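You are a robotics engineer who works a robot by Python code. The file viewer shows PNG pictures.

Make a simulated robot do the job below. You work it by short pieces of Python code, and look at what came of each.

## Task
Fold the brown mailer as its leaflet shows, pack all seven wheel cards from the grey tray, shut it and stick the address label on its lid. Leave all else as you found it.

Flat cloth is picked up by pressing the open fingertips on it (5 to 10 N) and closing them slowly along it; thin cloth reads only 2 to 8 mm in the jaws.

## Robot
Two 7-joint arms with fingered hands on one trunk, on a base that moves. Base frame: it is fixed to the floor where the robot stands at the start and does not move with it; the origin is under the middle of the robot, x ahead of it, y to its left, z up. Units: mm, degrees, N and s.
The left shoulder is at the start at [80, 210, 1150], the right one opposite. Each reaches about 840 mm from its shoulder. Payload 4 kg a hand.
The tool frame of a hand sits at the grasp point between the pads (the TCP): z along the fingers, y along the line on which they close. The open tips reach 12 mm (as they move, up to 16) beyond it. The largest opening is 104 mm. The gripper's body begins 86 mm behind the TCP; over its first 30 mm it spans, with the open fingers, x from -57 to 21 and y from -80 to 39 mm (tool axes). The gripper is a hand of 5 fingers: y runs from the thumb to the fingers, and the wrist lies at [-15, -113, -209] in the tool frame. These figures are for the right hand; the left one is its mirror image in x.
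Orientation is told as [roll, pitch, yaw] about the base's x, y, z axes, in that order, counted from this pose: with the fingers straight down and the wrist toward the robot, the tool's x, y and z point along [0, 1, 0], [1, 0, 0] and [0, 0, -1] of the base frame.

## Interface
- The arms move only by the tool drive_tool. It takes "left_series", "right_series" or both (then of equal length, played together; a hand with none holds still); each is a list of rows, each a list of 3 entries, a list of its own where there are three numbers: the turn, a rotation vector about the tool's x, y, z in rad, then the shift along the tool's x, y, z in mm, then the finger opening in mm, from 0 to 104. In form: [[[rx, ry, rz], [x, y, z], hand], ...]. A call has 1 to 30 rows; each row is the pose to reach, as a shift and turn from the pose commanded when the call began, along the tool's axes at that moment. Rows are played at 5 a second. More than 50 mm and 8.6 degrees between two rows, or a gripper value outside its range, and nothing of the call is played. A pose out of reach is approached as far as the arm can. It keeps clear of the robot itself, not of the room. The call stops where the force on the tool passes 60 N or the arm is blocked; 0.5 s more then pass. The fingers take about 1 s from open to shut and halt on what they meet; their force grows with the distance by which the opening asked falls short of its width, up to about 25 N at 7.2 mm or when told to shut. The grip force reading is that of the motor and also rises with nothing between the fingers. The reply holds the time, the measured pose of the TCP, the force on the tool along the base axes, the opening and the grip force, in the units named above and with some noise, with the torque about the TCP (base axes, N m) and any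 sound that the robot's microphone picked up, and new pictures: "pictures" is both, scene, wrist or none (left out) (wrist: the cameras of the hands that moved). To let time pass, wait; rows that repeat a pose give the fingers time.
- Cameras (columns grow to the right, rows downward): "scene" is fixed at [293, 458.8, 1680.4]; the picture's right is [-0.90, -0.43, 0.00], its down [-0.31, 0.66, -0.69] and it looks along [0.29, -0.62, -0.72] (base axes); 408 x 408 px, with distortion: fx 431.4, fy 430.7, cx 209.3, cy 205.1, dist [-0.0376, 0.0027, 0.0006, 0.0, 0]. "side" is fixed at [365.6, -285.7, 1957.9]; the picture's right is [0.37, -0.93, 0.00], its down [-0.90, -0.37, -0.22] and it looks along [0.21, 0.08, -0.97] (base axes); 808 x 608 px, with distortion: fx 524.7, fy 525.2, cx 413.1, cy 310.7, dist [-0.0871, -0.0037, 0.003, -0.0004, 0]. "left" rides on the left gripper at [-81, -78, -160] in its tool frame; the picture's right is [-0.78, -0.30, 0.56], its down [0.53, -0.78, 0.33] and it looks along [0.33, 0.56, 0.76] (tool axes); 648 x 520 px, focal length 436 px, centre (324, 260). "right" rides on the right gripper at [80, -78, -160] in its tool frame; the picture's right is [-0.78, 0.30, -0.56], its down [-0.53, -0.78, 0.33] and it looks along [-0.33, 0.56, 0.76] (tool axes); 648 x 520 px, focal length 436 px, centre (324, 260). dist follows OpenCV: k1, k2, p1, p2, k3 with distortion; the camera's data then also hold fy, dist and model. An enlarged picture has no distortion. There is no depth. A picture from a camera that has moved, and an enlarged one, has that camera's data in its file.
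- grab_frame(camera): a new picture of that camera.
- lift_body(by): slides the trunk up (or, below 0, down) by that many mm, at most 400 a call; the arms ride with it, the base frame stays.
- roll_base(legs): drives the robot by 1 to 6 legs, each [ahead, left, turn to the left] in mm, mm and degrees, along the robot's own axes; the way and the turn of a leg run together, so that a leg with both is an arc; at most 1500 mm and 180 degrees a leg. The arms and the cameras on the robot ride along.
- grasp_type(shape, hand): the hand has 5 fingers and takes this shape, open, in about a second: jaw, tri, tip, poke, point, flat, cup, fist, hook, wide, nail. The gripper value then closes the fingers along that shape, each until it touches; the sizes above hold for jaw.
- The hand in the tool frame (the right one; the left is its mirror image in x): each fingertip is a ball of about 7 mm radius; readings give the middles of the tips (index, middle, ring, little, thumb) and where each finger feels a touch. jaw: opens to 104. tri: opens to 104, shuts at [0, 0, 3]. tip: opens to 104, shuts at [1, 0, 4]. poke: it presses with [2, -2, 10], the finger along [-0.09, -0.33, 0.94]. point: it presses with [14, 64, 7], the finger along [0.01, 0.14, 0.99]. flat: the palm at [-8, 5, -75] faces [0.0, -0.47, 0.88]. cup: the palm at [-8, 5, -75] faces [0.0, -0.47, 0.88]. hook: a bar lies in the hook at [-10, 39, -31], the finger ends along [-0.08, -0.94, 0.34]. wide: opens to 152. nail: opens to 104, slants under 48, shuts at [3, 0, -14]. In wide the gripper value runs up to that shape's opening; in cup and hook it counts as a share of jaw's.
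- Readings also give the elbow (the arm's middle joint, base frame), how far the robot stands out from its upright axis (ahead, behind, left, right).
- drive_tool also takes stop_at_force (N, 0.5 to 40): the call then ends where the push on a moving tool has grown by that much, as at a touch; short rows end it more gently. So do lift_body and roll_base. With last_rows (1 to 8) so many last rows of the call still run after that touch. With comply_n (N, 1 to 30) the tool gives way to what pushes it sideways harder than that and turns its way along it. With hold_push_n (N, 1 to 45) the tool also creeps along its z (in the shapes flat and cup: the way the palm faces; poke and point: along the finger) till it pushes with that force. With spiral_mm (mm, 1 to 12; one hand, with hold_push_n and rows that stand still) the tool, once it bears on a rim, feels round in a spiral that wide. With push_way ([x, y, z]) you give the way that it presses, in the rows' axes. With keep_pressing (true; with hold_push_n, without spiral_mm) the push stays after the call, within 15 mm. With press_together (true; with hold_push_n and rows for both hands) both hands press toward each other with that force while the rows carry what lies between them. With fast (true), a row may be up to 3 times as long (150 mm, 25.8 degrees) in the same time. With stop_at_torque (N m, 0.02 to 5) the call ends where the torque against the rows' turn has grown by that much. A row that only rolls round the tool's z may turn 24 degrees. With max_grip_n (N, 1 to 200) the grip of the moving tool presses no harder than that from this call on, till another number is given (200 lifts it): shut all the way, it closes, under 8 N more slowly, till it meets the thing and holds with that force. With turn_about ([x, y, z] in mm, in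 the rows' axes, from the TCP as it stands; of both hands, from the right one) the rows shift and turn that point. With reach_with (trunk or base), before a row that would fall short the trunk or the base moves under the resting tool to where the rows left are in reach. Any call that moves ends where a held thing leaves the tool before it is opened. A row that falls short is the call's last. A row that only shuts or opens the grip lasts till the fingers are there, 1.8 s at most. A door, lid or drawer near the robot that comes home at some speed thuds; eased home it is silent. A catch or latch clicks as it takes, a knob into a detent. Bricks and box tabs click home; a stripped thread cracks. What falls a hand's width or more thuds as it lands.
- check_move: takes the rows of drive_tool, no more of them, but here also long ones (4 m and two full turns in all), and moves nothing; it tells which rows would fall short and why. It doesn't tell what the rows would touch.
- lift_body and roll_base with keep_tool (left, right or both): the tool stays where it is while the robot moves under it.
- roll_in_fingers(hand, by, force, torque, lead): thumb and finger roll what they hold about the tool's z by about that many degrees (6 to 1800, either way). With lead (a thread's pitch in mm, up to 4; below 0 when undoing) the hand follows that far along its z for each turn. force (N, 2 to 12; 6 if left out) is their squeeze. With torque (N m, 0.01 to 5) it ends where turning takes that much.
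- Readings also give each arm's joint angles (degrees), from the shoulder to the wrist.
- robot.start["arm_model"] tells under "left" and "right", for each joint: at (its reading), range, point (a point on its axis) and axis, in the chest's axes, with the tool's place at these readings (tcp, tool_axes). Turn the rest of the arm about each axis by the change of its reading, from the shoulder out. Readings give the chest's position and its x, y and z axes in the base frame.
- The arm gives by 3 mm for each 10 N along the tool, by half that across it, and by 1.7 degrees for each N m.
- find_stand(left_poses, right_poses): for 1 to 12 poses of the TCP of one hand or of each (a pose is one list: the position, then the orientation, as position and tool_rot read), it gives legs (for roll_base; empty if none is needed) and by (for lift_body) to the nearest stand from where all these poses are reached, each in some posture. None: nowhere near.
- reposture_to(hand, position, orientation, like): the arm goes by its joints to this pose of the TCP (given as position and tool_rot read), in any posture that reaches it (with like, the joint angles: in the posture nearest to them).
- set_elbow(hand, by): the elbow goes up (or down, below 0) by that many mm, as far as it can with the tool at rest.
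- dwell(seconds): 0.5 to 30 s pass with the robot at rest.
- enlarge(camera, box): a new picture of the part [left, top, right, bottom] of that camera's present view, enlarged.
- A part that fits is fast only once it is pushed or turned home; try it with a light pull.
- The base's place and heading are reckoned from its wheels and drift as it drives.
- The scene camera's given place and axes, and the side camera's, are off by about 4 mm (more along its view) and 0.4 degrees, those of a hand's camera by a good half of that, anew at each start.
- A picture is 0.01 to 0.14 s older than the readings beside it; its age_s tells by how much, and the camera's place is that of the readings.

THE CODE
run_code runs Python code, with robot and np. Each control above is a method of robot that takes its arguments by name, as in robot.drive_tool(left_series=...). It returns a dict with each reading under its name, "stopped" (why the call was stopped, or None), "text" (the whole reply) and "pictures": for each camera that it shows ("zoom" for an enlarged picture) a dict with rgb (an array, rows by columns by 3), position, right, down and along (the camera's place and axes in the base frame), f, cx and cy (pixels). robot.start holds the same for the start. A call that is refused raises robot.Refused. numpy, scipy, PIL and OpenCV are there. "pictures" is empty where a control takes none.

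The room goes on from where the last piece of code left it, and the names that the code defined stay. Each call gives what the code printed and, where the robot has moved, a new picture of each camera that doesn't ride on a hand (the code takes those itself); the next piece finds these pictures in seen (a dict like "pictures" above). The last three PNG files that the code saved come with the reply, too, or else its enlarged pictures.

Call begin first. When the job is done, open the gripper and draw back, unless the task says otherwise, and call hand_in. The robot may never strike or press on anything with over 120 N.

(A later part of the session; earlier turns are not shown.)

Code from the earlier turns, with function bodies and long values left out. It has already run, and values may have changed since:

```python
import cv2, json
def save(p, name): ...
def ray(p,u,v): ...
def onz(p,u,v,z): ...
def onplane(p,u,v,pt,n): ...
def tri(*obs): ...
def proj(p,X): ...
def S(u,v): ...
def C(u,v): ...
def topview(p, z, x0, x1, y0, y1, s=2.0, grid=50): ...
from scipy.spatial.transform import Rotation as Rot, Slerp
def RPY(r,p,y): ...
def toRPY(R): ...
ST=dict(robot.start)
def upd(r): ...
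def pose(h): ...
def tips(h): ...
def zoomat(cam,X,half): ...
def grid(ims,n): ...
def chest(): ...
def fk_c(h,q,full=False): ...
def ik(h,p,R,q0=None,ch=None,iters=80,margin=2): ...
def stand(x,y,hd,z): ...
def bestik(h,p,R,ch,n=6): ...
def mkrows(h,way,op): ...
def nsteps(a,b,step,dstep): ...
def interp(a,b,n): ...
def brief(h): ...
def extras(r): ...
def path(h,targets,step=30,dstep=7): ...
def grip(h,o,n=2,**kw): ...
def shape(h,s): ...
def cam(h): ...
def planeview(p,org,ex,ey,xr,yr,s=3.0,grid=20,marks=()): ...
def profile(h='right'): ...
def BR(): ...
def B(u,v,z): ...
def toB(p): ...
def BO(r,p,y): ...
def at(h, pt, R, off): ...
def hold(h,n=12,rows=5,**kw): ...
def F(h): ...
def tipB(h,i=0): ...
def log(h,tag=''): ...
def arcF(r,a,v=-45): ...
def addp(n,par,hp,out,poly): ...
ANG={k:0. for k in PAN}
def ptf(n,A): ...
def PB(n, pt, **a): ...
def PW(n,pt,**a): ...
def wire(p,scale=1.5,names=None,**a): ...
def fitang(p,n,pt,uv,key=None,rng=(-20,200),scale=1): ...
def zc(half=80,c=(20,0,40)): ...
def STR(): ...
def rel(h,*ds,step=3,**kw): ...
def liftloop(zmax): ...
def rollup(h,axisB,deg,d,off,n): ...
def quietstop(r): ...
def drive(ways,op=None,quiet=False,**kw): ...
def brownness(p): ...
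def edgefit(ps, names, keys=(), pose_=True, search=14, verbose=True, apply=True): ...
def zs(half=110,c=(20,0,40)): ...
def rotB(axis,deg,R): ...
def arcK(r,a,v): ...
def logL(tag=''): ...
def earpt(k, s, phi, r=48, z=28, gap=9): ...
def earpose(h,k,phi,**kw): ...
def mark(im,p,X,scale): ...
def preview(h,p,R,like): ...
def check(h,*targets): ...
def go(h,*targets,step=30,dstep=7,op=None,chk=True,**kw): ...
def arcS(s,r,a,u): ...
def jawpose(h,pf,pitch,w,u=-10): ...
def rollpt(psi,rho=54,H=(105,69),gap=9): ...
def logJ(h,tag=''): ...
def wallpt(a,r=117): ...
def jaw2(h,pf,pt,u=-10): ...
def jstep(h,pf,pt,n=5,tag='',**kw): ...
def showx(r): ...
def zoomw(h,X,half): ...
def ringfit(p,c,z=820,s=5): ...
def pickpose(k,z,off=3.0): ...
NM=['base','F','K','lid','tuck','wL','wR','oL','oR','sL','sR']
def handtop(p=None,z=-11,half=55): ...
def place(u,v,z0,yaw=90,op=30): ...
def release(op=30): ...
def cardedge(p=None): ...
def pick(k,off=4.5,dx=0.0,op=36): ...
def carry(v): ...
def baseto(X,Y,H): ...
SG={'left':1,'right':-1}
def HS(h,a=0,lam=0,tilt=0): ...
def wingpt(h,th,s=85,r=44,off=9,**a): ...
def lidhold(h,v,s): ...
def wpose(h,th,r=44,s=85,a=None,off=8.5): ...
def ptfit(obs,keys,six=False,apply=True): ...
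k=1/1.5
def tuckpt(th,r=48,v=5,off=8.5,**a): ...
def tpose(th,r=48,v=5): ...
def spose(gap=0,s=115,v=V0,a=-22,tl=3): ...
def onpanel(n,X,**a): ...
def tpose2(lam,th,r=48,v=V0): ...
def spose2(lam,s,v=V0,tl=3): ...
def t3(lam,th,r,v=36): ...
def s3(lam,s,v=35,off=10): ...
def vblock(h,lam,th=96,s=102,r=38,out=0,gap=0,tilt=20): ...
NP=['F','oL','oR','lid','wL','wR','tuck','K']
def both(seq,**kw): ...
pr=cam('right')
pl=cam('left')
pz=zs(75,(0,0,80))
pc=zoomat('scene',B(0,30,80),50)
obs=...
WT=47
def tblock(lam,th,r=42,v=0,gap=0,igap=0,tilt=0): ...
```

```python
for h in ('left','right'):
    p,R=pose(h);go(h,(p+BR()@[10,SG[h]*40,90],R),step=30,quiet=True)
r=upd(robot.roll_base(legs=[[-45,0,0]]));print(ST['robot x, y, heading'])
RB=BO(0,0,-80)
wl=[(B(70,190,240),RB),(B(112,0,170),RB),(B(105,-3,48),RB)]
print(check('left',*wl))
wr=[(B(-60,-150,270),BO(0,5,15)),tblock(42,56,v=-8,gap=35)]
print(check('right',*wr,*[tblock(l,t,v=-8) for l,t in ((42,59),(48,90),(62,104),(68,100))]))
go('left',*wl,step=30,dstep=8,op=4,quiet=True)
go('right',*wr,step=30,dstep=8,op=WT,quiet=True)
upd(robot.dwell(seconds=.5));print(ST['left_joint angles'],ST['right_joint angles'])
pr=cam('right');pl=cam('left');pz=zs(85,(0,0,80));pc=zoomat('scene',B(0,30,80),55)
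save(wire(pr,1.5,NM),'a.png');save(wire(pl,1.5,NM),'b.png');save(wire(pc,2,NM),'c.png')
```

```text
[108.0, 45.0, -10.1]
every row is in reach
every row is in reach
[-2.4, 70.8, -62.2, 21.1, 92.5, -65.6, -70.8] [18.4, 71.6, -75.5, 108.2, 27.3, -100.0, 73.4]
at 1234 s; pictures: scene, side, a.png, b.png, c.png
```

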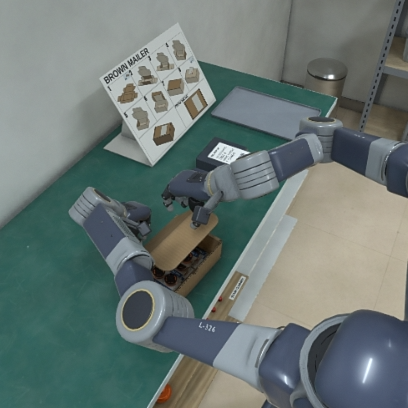

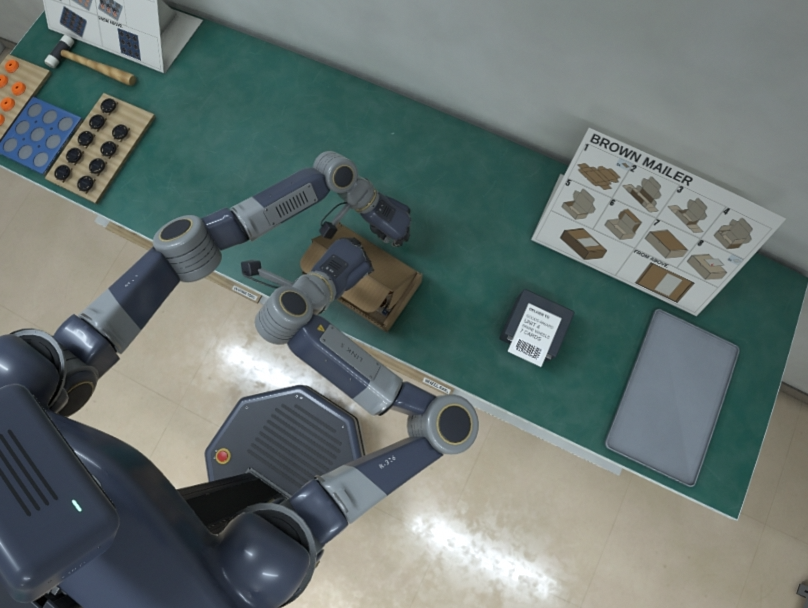

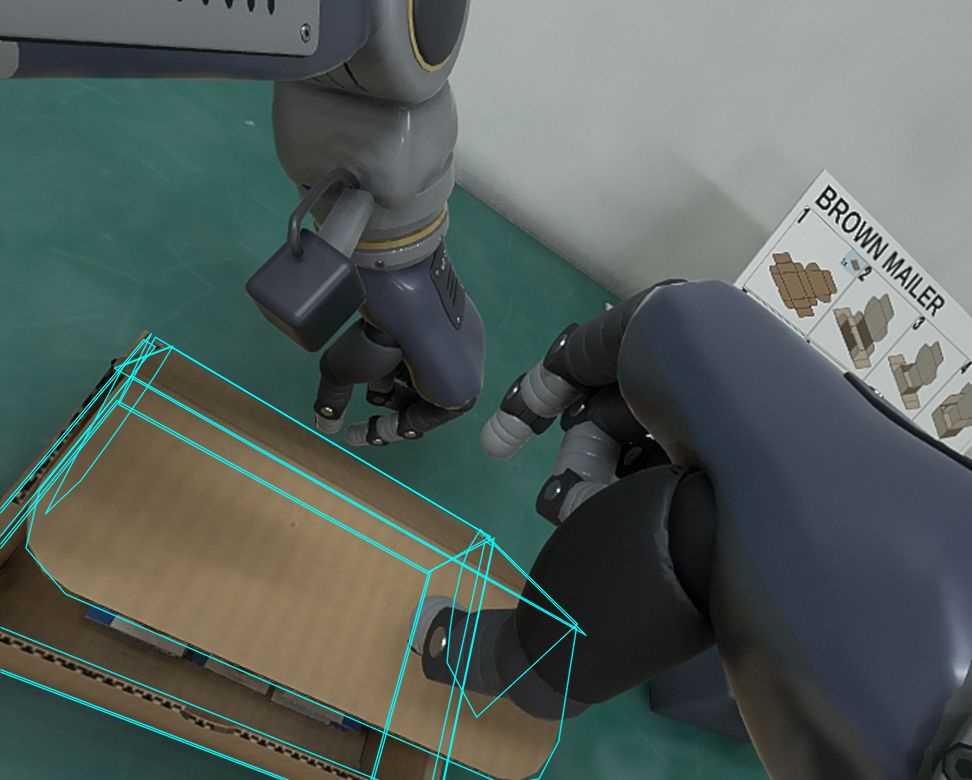

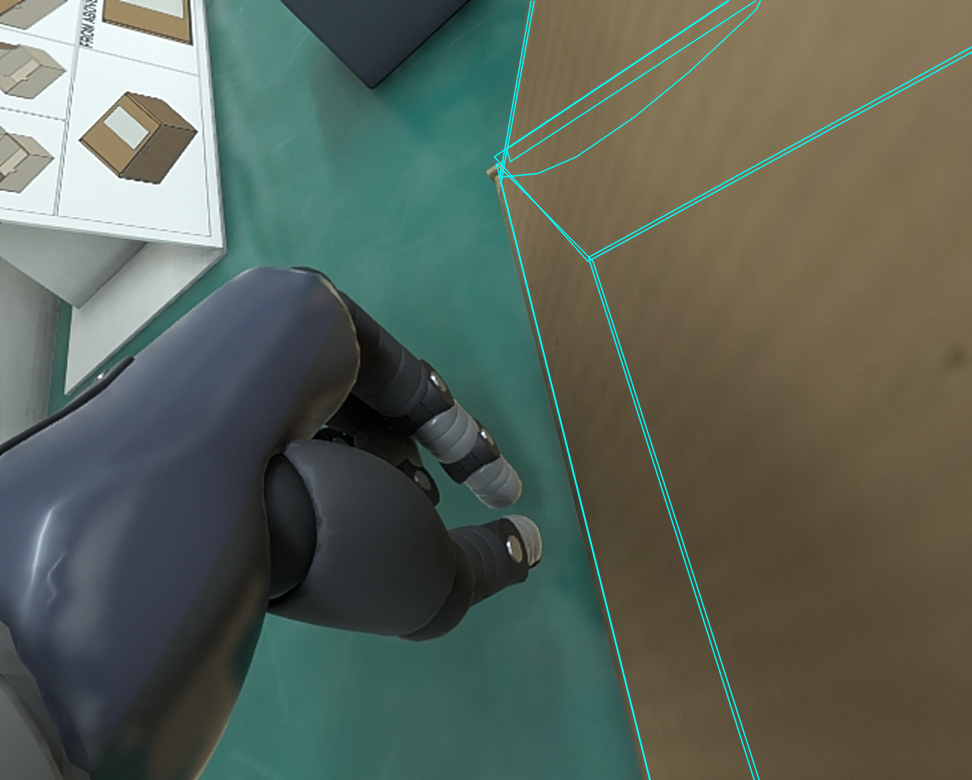

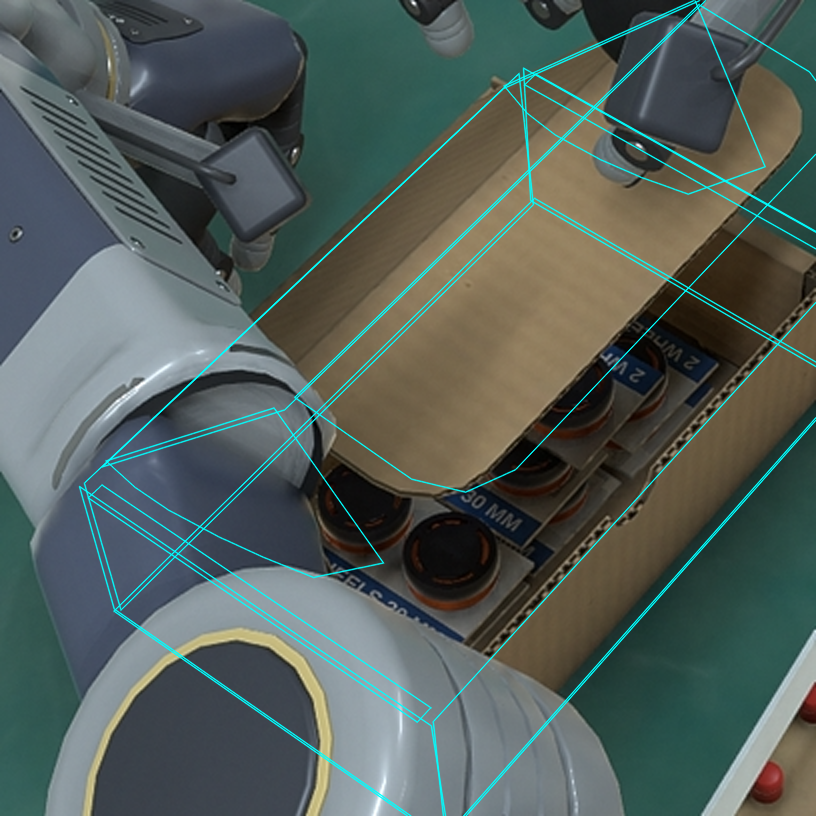

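```python
go('left',(B(91,-3,48),RB),step=6,quiet=True)
for u in np.arange(89.5,78,-1.5):
    drive({'left':[(B(u,-3,48),RB)]},quiet=True)
    if ST.get('left_touch'): break
print(u,brief('left'),toB(pose('left')[0]))
go('right',tblock(42,56,v=-8,gap=12),step=8,quiet=True)
drive({'right':[tblock(l,t,v=-8,gap=g) for l,t,g in ((42,56,6),(42,57,2),(43,61,0),(44,67,0),(45,73,0),(47,79,0),(49,85,0),(49,85,0))]},quiet=True)
print(brief('right'));print(brief('left'))
ANG['lid']=49;ANG['tuck']=85
pr=cam('right');pl=cam('left');pz=zs(85,(0,0,80))
save(wire(pr,1.5,NM),'a.png');save(wire(pl,1.5,NM),'b.png');save(wire(pz,1.2,NM),'c.png')
```

```text
85.0 left: p[710.  -82.4 851.5] rpy[  0.   -0.2 -90.9] F[ 0.6 -0.2 -0.6] T[0.03, 0.03, -0.04] w2.4 g0.0 {'left_touch': [None, None, None, None, [-9.0, -20.0, -16.7]]} [84.7 -4.5 48.5]
right: p[592.2 -64.1 949.3] rpy[  0.  -10.2 -11.2] F[-1.4 -0.2  1.9] T[0.02, 0.08, 0.01] w47.8 g0.0 {'right_touch': [None, None, None, None, [0.3, -29.8, 10.0]]}
left: p[710.  -82.6 851.3] rpy[ -0.1  -0.2 -90.9] F[ 1.5 -0.1  1.1] T[0.03, 0.02, -0.02] w6.2 g0.1 {'left_touch': [None, None, None, None, [-8.7, -21.2, -16.7]]}
at 1240 s; pictures: scene, side, a.png, b.png, c.png
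```

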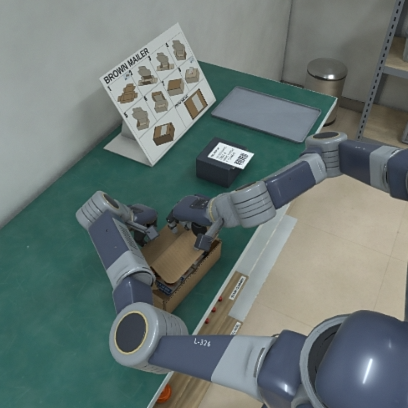

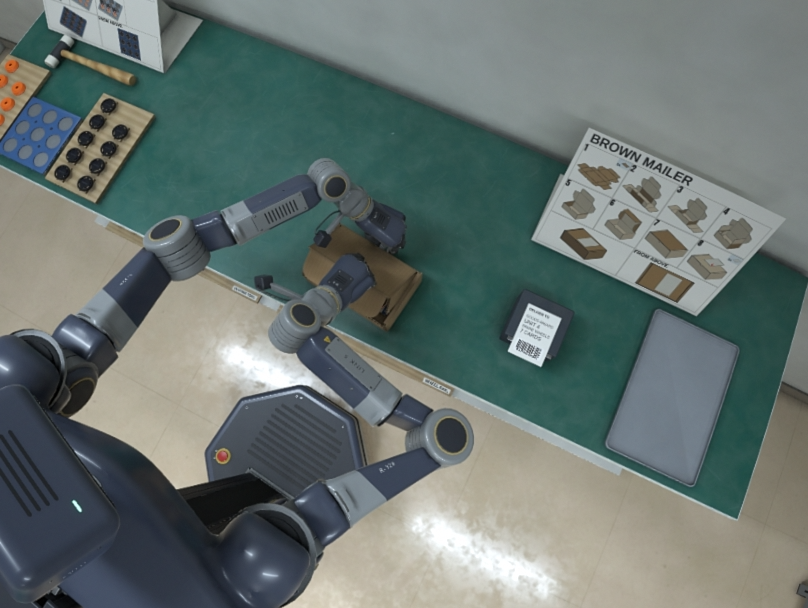

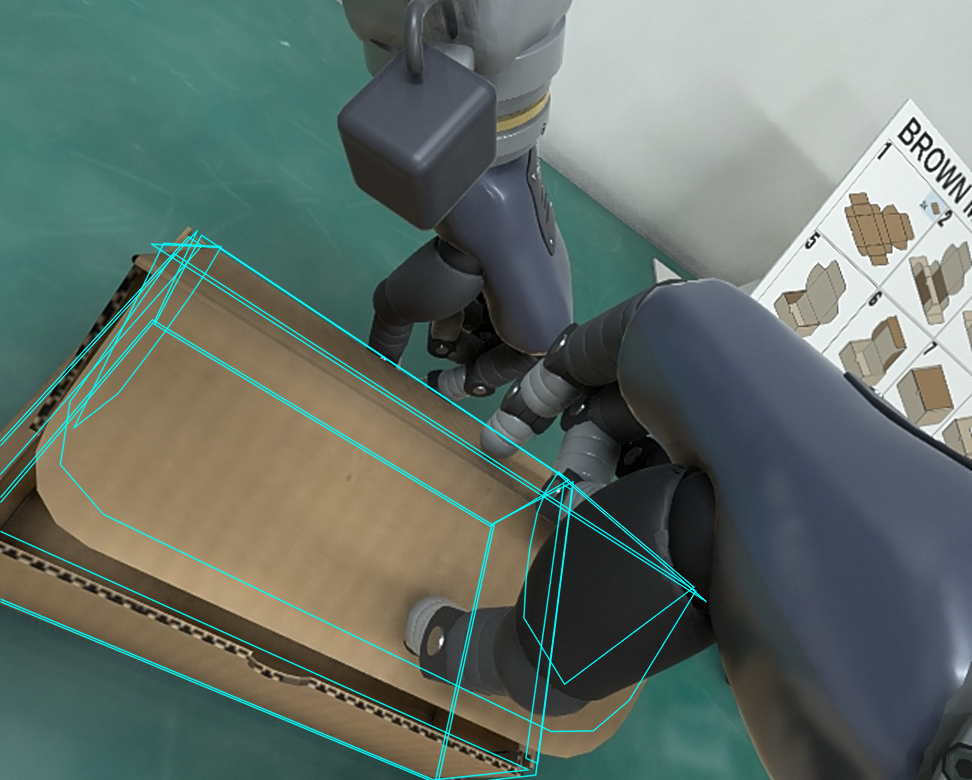

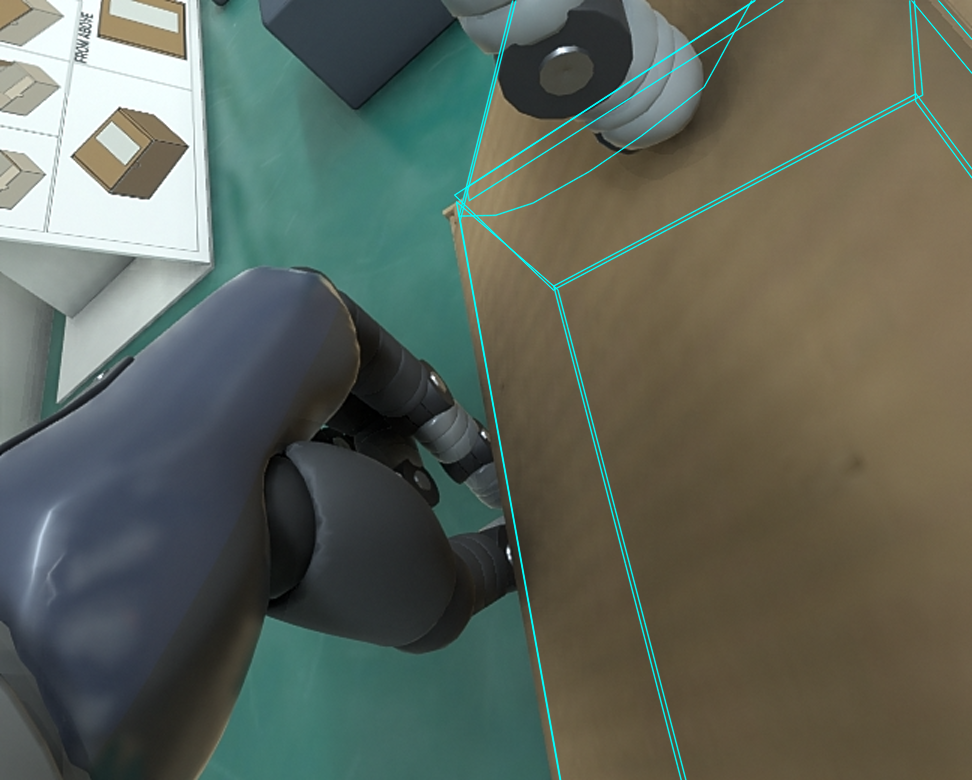

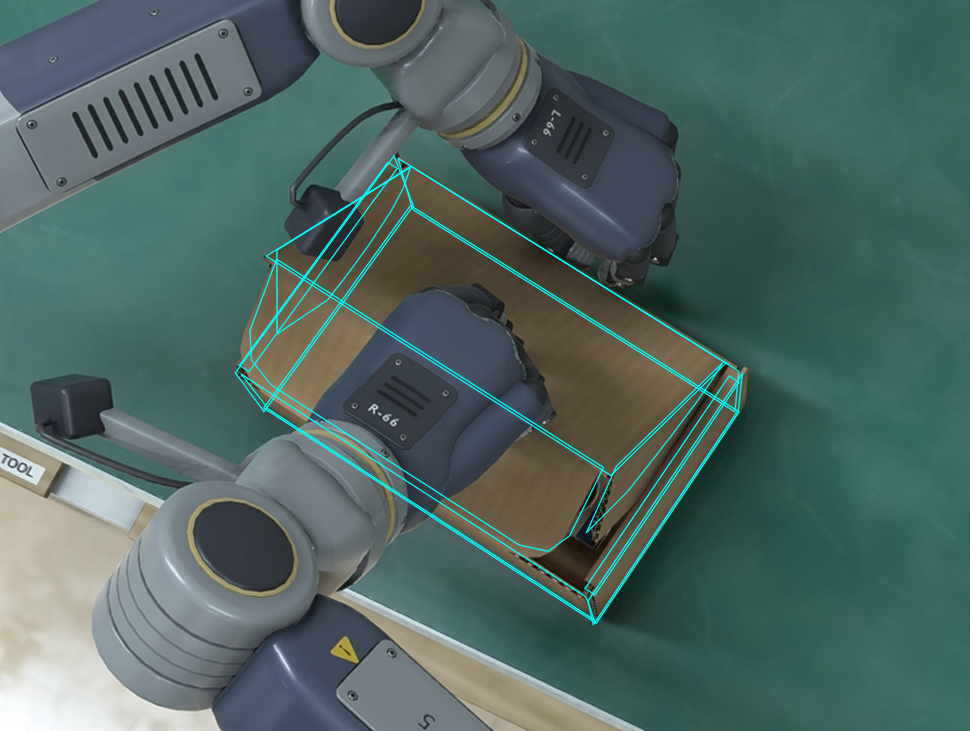

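```python
drive({'right':[tblock(l,t,v=v) for l,t,v in ((51,90,-6),(53,95,-4),(55,99,-2),(57,102,0),(58,103,0),(58,103,0))]},quiet=True)
print(brief('right'));print(brief('left'))
ANG['lid']=58;ANG['tuck']=103
pr=cam('right');pz=zs(75,(-20,0,80))
save(wire(pr,1.5,NM),'a.png');save(wire(pz,1.2,NM),'b.png');save(pz,'c.png')
```

```text
right: p[592.8 -55.4 923.7] rpy[ -0.2 -21.8 -11.1] F[-4.2 -1.2  1.7] T[-0.03, 0.14, 0.04] w47.9 g0.0 {'right_touch': [None, None, None, None, [-0.3, -26.6, 7.1]]}
left: p[710.2 -81.8 851.2] rpy[ -0.1  -0.2 -90.9] F[ 3.5  0.  -0.5] T[0.0, 0.08, -0.1] w4.0 g0.1 {'left_touch': [None, None, None, None, [-7.5, -20.7, -16.8]]}
at 1242 s; pictures: scene, side, a.png, b.png, c.png
```

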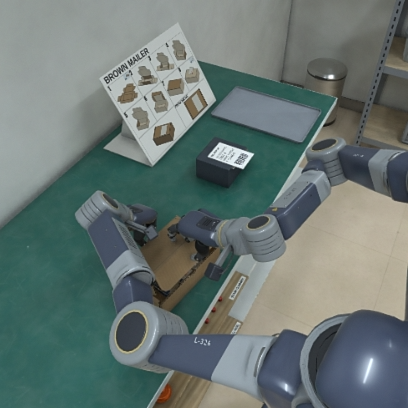

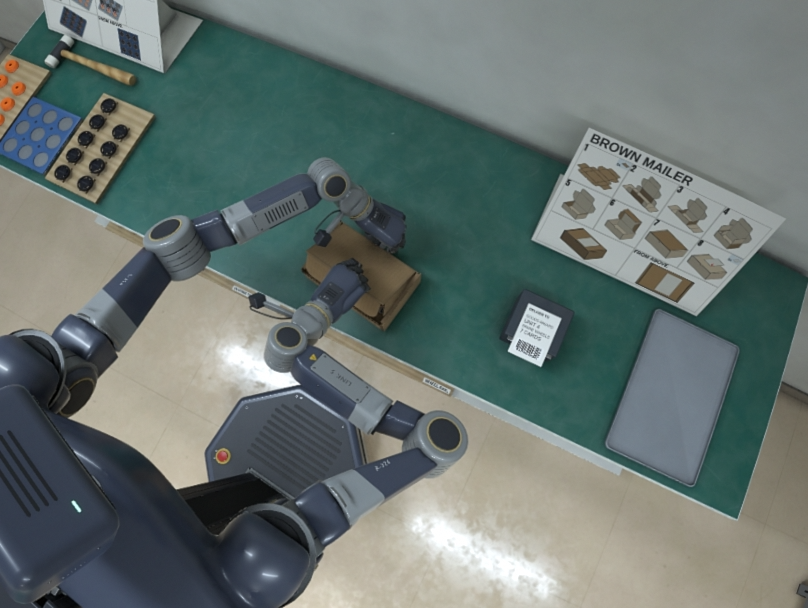

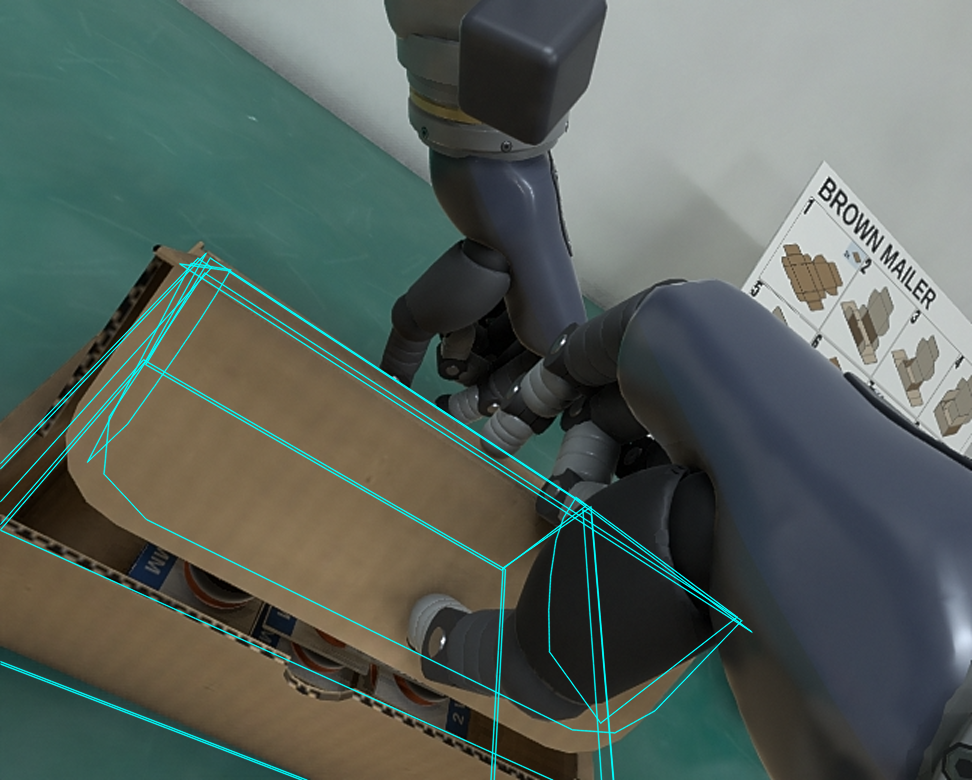

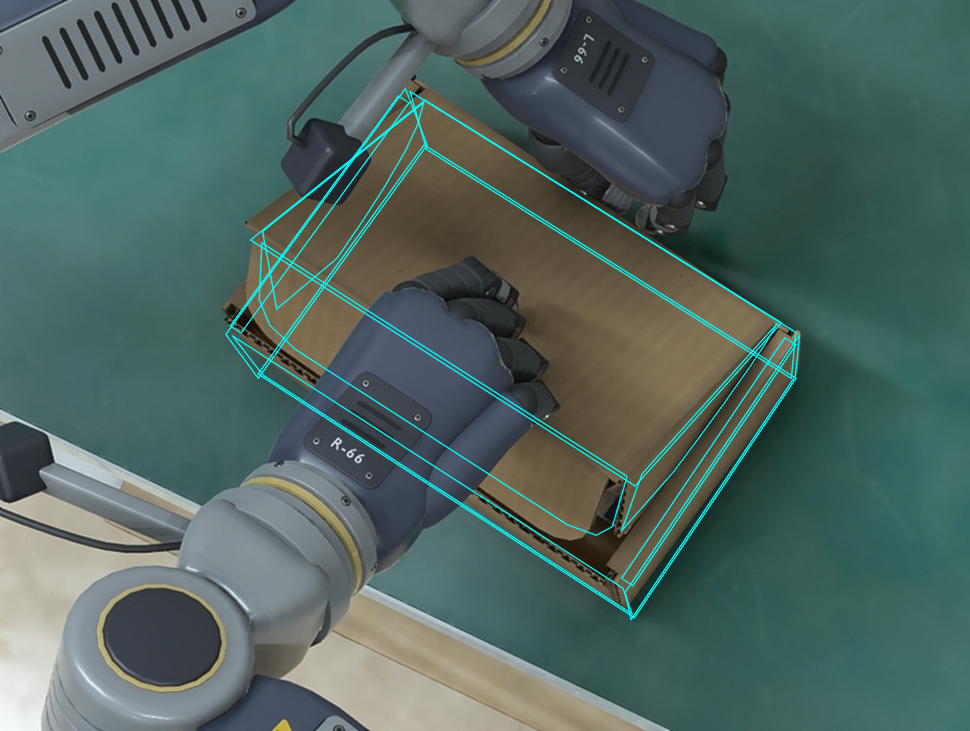

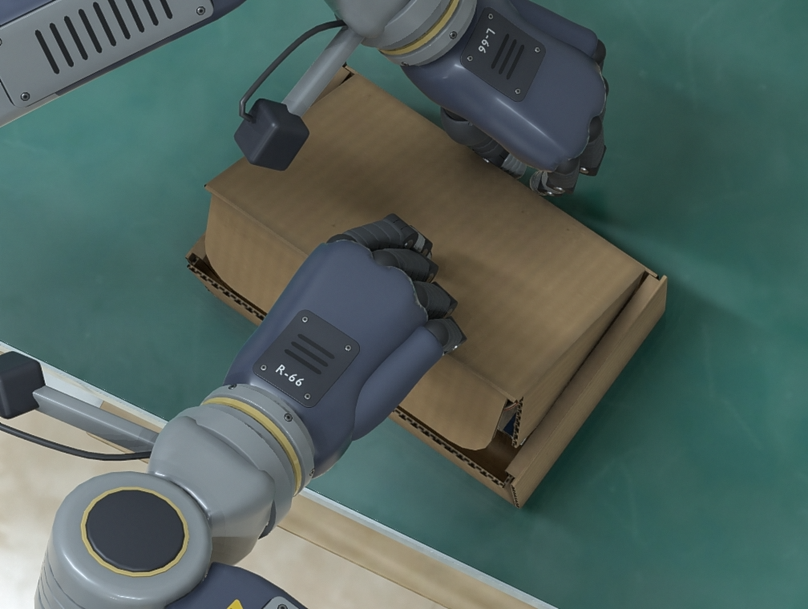

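```python
def fitnow(obs,keys=('K','lid','tuck')):
    ptfit(obs,keys);print('tip',PB('tuck',[335,0,-3]).round(1),'thumb',onpanel('tuck',tips('right')[4]).round(1),'idx',onpanel('lid',tips('right')[0]).round(1))
ANG['wL']=ANG['wR']=90
obs=[(pz,'lid',(273,98,-3),np.array([205,186])),(pz,'lid',(273,-98,-3),np.array([520,403])),(pz,'base',(-72,108,70),np.array([185,260])),(pz,'base',(-72,-108,70),np.array([513,491])),(pz,'K',(138,106,-3),np.array([346,64])),(pz,'K',(138,-106,-3),np.array([666,277])),
(pz,'tuck',(335,-73,-3),np.array([459,446])),(pz,'wR',(245,-157,-1.5),np.array([515,444])),
(pr,'lid',(273,98,-3),np.array([157,246])*k),(pr,'K',(138,106,-3),np.array([204,243])*k),(pr,'tuck',(335,73,-3),np.array([118,527])*k),(pr,'tuck',(329,87,-3),np.array([79,494])*k),(pr,'tuck',(335,-73,-3),np.array([568,751])*k),(pr,'wL',(245,157,-1.5),np.array([42,434])*k)]
fitnow(obs)
z1=zoomat('side',B(-66,-75,80),22);z2=zoomat('side',B(-66,80,80),22)
save(grid([z1['rgb'],z2['rgb']],2)[::2,::2] if 0 else grid([cv2.resize(z['rgb'],None,fx=.75,fy=.75) for z in (z1,z2)],2),'a.png');save(wire(pr,1.5,NM),'b.png')
```

```text
pose [632.6 -59.2 -12.4   0.   -0.    0. ] {'K': np.float64(91.0), 'lid': np.float64(56.5), 'tuck': np.float64(98.0)} res [ -0.   5.  -0.  -1.   1.   5.  -0.  -4.  -1.   1.  -5.  -5.  -4.  -0.   3.   2.   6.   1.   5.   3.  -2.   0.  -5. -10.  -5.   1.   5.   5.]
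tip [-73.1   0.   84.4] thumb [313.1  -5.5  -6.6] idx [235.8  -4.2 -10.2]
at 1242 s; pictures: a.png, b.png
```

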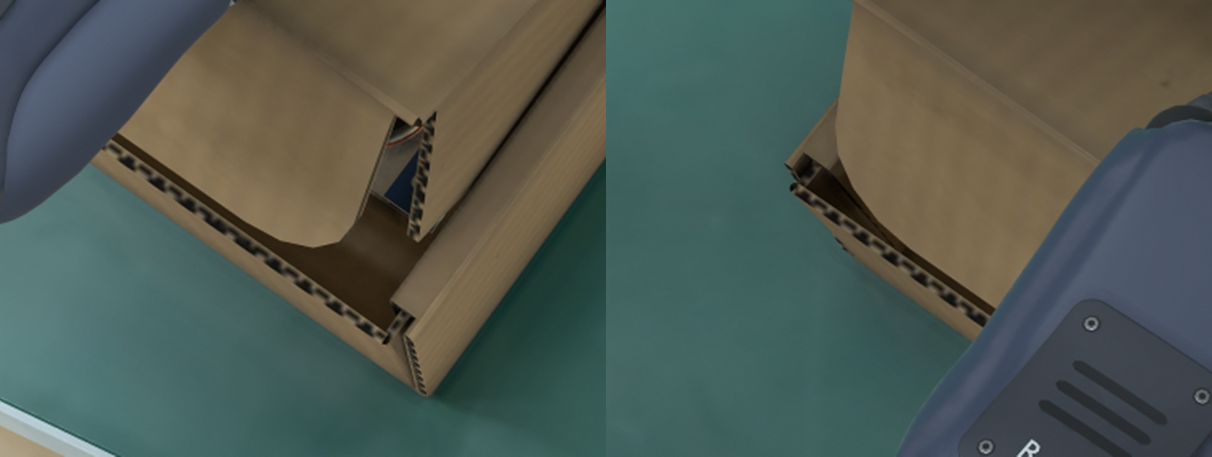

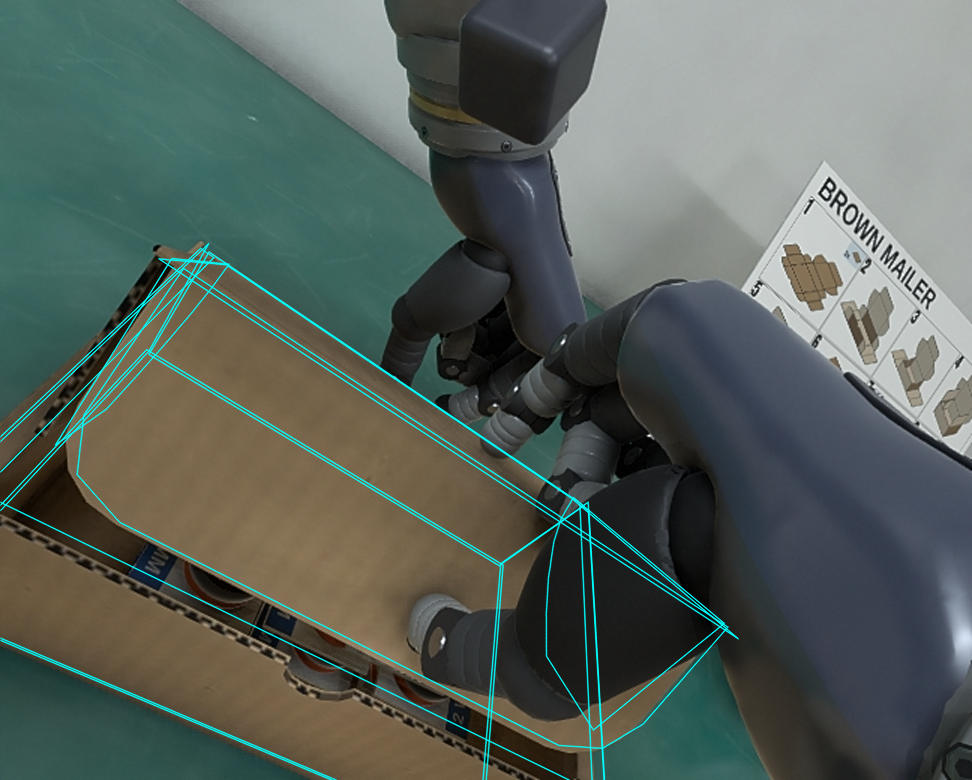

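```python
cur=pose('right');ref=tblock(56.5,98,r=40,v=-5);DO=cur[0]-ref[0];print(BR().T@DO,toRPY(ref[1]),toRPY(cur[1]))
def tb(l,t,r=40,**kw):
    p,R=tblock(l,t,r=r,v=-5,**kw);return (p+DO,R)
for l,t in ((58.5,100),(60,101.5),(61,102),(64,102),(67,100)): print(l,t,PB('tuck',[335,0,-3],lid=l,tuck=t).round(1),toB(tuckpt(t,40,0,7,lid=l)).round(1))
drive({'right':[tb(l,t) for l,t in ((58,100),(59.5,101.5),(60.5,102),(60.5,102))]},quiet=True)
print(brief('right'));print(brief('left'))
pr=cam('right')
z1=zoomat('side',B(-66,-75,80),22);z2=zoomat('side',B(-66,80,80),22)
save(grid([cv2.resize(z['rgb'],None,fx=.75,fy=.75) for z in (z1,z2)],2),'a.png');save(zoomw('right',B(-68,20,70),150),'b.png')
```

```text
[ 1.2  0.2 -0.3] [  0.  -20.3 -12.4] [ -0.2 -21.8 -11.1]
58.5 100 [-71.6   0.   78.6] [-69.1   0.  101.1]
60 101.5 [-70.4   0.   74.3] [-69.  -0.  97.]
61 102 [-69.9   0.   71.8] [-69.2   0.   94.4]
64 102 [-70.    0.   64.5] [-70.4   0.   87.2]
67 100 [-71.7   0.   57.8] [-72.6  -0.   80.4]
right: p[591.7 -55.1 914.7] rpy[  0.3 -24.8 -12.7] F[-3.7 -0.4  1.3] T[-0.02, 0.08, 0.03] w47.1 g0.1 {'right_touch': [None, [-9.8, 3.6, -23.2], None, None, [1.8, -27.1, 6.9]]}
left: p[710.5 -81.5 851.2] rpy[ -0.1  -0.2 -91. ] F[4.2 0.8 0.3] T[0.0, 0.09, -0.13] w2.9 g0.1 {'left_touch': [None, None, None, None, [-7.6, -20.3, -16.8]]}
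at 1243 s; pictures: scene, side, a.png, b.png
```

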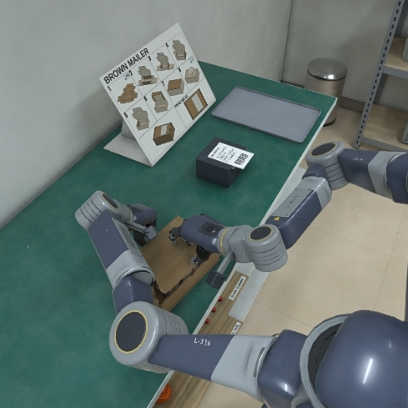

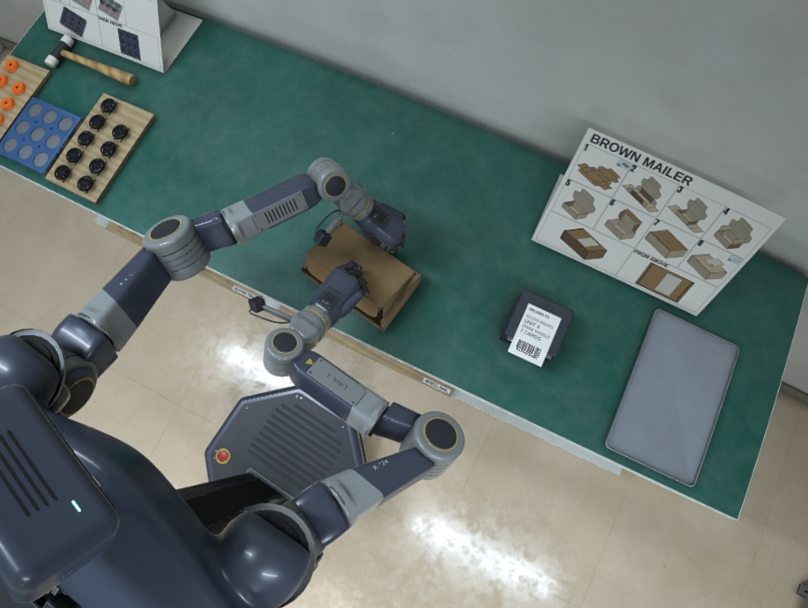

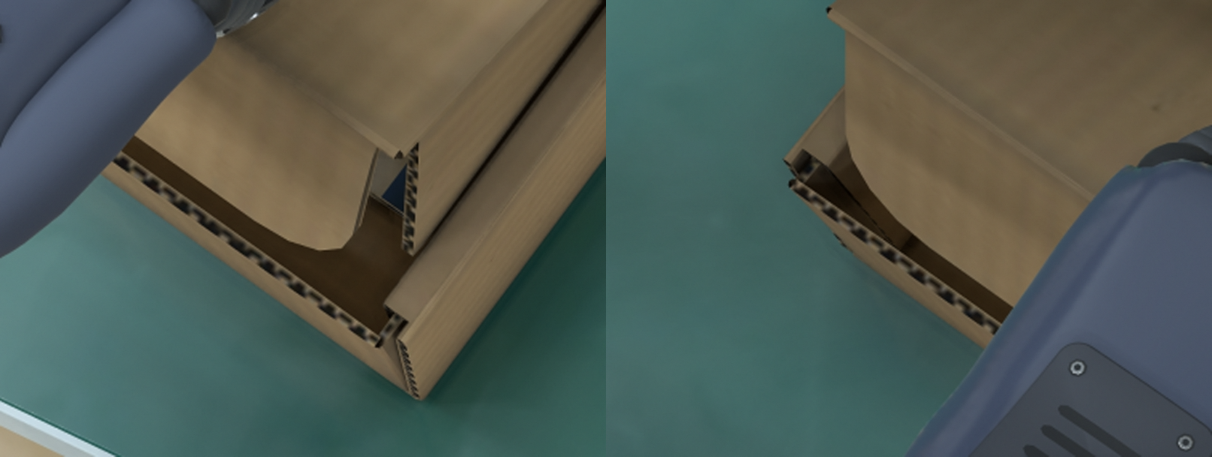

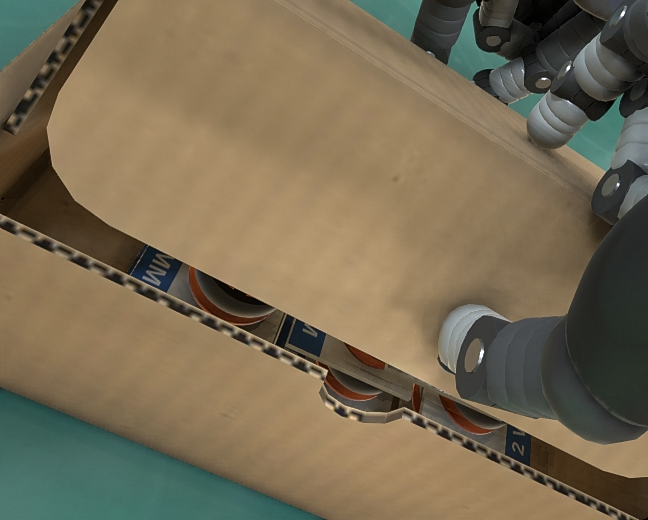

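```python
drive({'right':[tb(l,t) for l,t in ((62,101.5),(63.5,101),(65,100),(66.5,99),(67.5,98),(67.5,98))]},quiet=True)
print(brief('right'));print(brief('left'))
z1=zoomat('side',B(-66,-75,80),22);z2=zoomat('side',B(-66,80,80),22)
save(grid([cv2.resize(z['rgb'],None,fx=.75,fy=.75) for z in (z1,z2)],2),'a.png');save(cam('right'),'b.png')
```

```text
right: p[585.5 -52.3 903.3] rpy[  0.2 -31.5 -12.3] F[-3.5  0.2  2.6] T[-0.01, 0.08, 0.02] w45.0 g0.0 {'right_touch': [[-0.3, 24.6, 7.6], None, None, None, [0.2, -26.8, 7.8]]}
left: p[710.2 -81.8 851.3] rpy[ -0.1  -0.2 -90.9] F[3.  1.  0.6] T[0.02, 0.06, -0.1] w3.8 g0.0 {'left_touch': [None, None, None, None, [-8.0, -21.7, -17.2]]}
at 1245 s; pictures: scene, side, a.png, b.png
```

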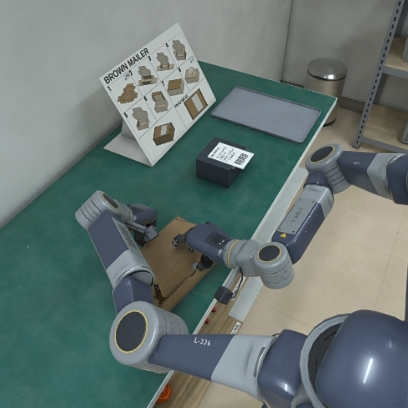

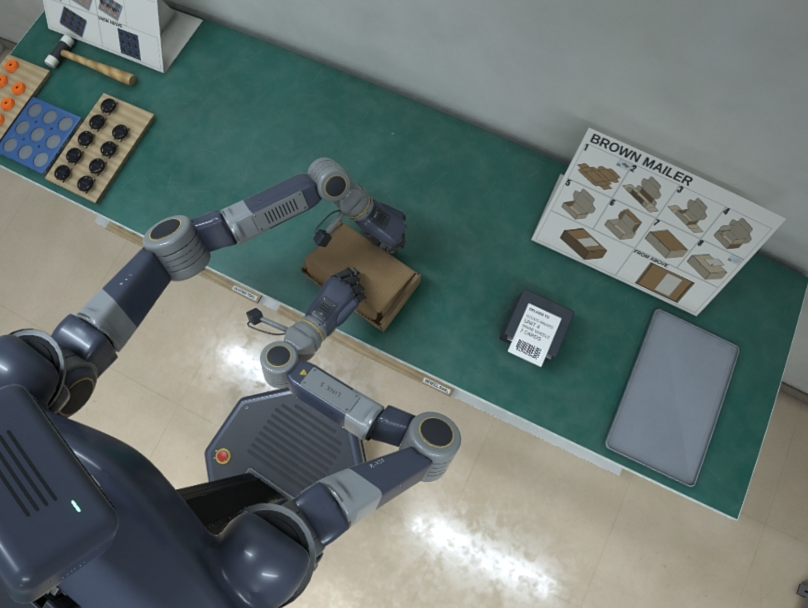

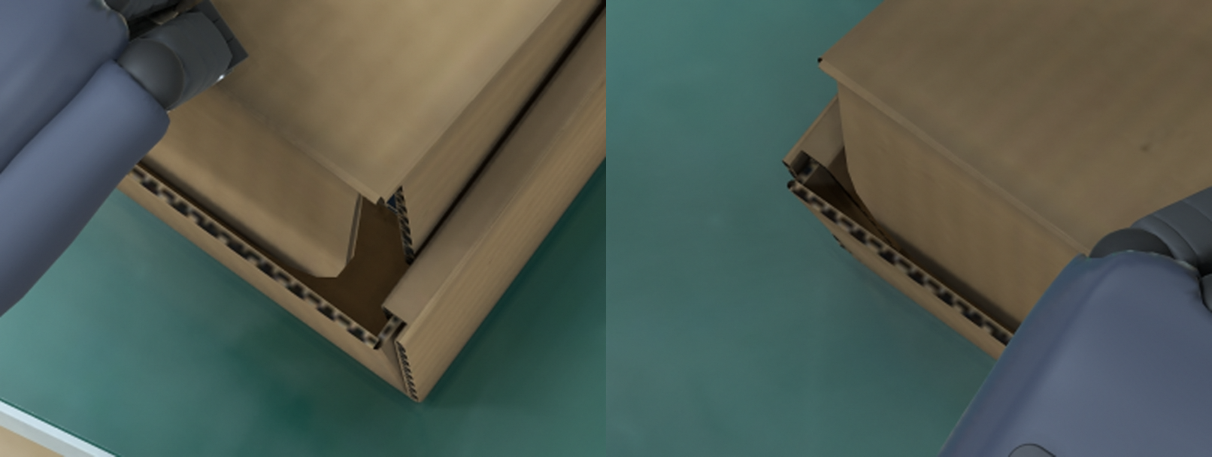

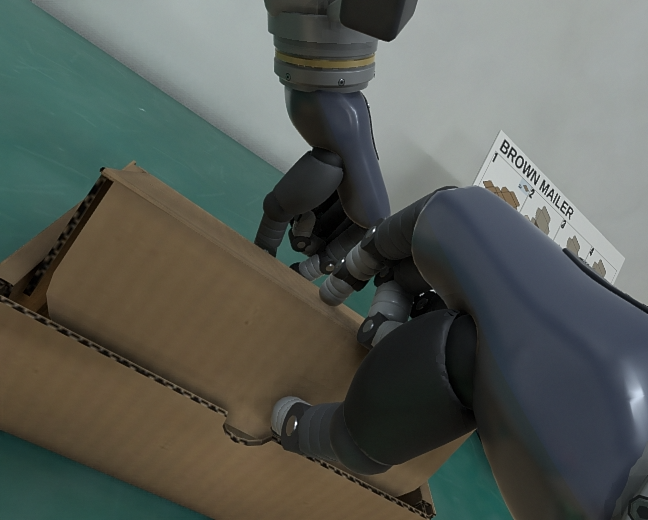

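```python
ix=np.array(ST['right_fingertips'][0]);p0=tips('right')[0];q=onpanel('lid',p0,lid=67.5);print(q.round(1),toB(p0).round(1))
IX=[0,WT/2+7,3.8]
drive({'right':[at('right',p0-[0,0,dz],BO(0,pt,0),IX) for pt,dz in ((-27,.5),(-22,1),(-16,2),(-10,3),(-4,4),(0,5))]},quiet=True)
print(brief('right'))
def lidpt(l,s=100,v=-5,off=10): return PW('lid',[[138+s,v,-off]],lid=l)[0]
print(toB(lidpt(71)),toB(tips('right')[0]))
r=drive({'right':[at('right',lidpt(l),BO(0,0,0),IX) for l in (73,75,77,79,81,83,85,86)]},quiet=True,stop_at_force=9)
print(brief('right'),toB(tips('right')[0]));print(brief('left'));showx(r)
save(cam('right'),'b.png');save(zs(75,(-20,0,70)),'a.png')
```

```text
[235.4  -3.4 -11. ] [-18.7  -3.4 112.4]
right: p[585.8 -51.5 914.1] rpy[ -0.3  -0.2 -12.2] F[0.7 0.4 3.5] T[-0.01, -0.12, 0.01] w46.3 g0.0 {'right_touch': [[0.8, 33.4, 12.0], None, None, None, None]}
[-24.1  -5.  106.9] [-16.5  -2.5 106.5]
right: p[571.7 -52.  888.2] rpy[  0.2  -0.1 -12.6] F[1.1 0.2 2. ] T[0.0, -0.15, 0.0] w47.1 g0.0 {'right_touch': [[2.6, 33.1, 10.8], None, None, None, None]} [-30.5  -5.9  81.1]
left: p[710.2 -81.3 851.3] rpy[ -0.1  -0.2 -90.9] F[-0.6 -0.1  0.1] T[0.03, 0.01, 0.01] w3.3 g0.1
at 1249 s; pictures: scene, side, b.png, a.png
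```

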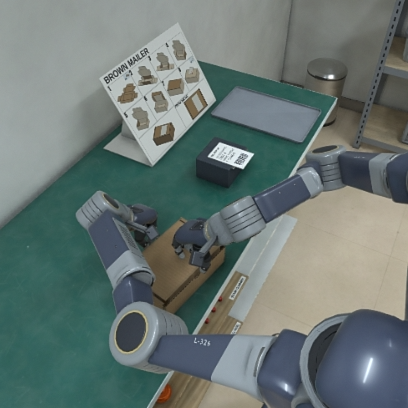

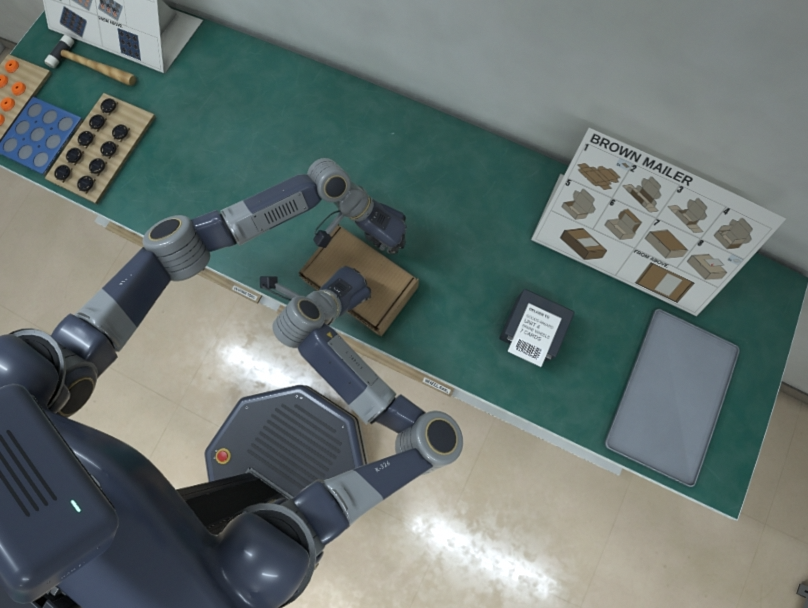

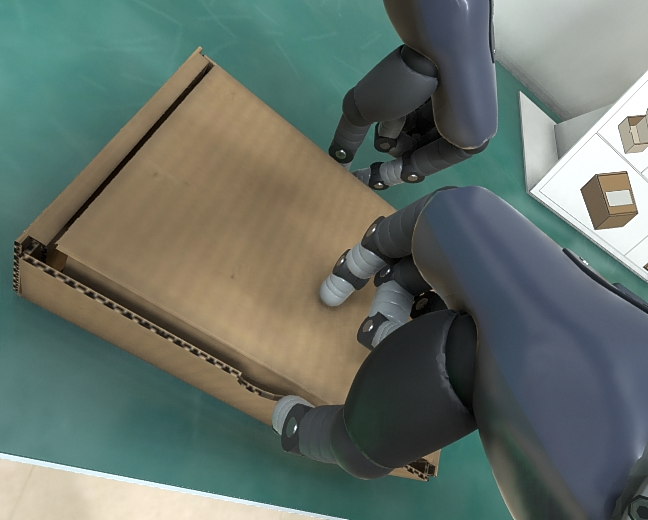

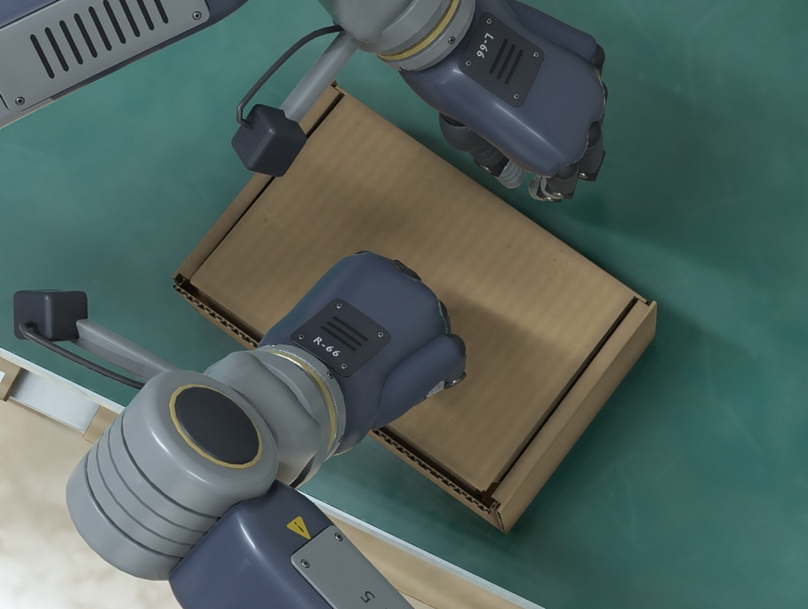

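```python
p,R=pose('right')
for dz in (1.5,3,4.5,6,7.5,9,10.5):
    r=drive({'right':[(p-[0,0,dz],R)]*2},quiet=True);f=ST['right_contact_force']
    print(dz,toB(tips('right')[0]).round(1),f,ST.get('right_touch'));showx(r)
    if f[2]>7: break
pa=cam('right')
upd(robot.dwell(seconds=1))
p,R=pose('right')
go('right',(p+[0,0,30],R),step=3,quiet=True)
go('right',(p+BR()@[-70,-20,50],BO(0,-10,0)),step=25,quiet=True)
p,R=pose('left');go('left',(p+BR()@[20,0,0],R),(p+BR()@[20,30,120],R),(p+BR()@[-60,200,130],R),step=25,quiet=True)
upd(robot.dwell(seconds=2))
pr=cam('right');pl=cam('left');pc=zoomat('scene',B(0,0,50),45)
save(grid([pa['rgb'],pr['rgb']],2),'a.png');save(pl,'b.png');save(cv2.resize(pc['rgb'],None,fx=2,fy=2,interpolation=cv2.INTER_CUBIC),'c.png')
```

```text
1.5 [-31.1  -6.5  78.8] [1.4, -0.1, 3.4] [[3.1, 33.4, 12.3], None, None, None, None]
3 [-33.   -5.6  78.8] [0.1, 0.1, 2.5] [[2.8, 31.7, 12.1], None, None, None, None]
4.5 [-31.3  -6.3  77.1] [-1.4, 0.5, 1.9] [[2.4, 32.4, 12.1], None, None, None, None]
6 [-32.4  -6.2  74.6] [-1.0, -0.2, 2.5] [[3.3, 32.6, 13.1], None, None, None, None]
7.5 [-31.7  -7.4  73.6] [-0.7, 0.2, 1.1] [[2.8, 32.9, 12.8], None, None, None, None]
9 [-29.4  -4.4  73.2] [-0.8, 0.1, 2.4] [[3.1, 32.9, 12.3], None, None, None, None]
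10.5 [-29.4  -4.8  73.1] [0.3, 1.2, 6.8] [[2.5, 32.6, 12.3], None, None, None, None]
at 1264 s; pictures: scene, side, a.png, b.png, c.png
```

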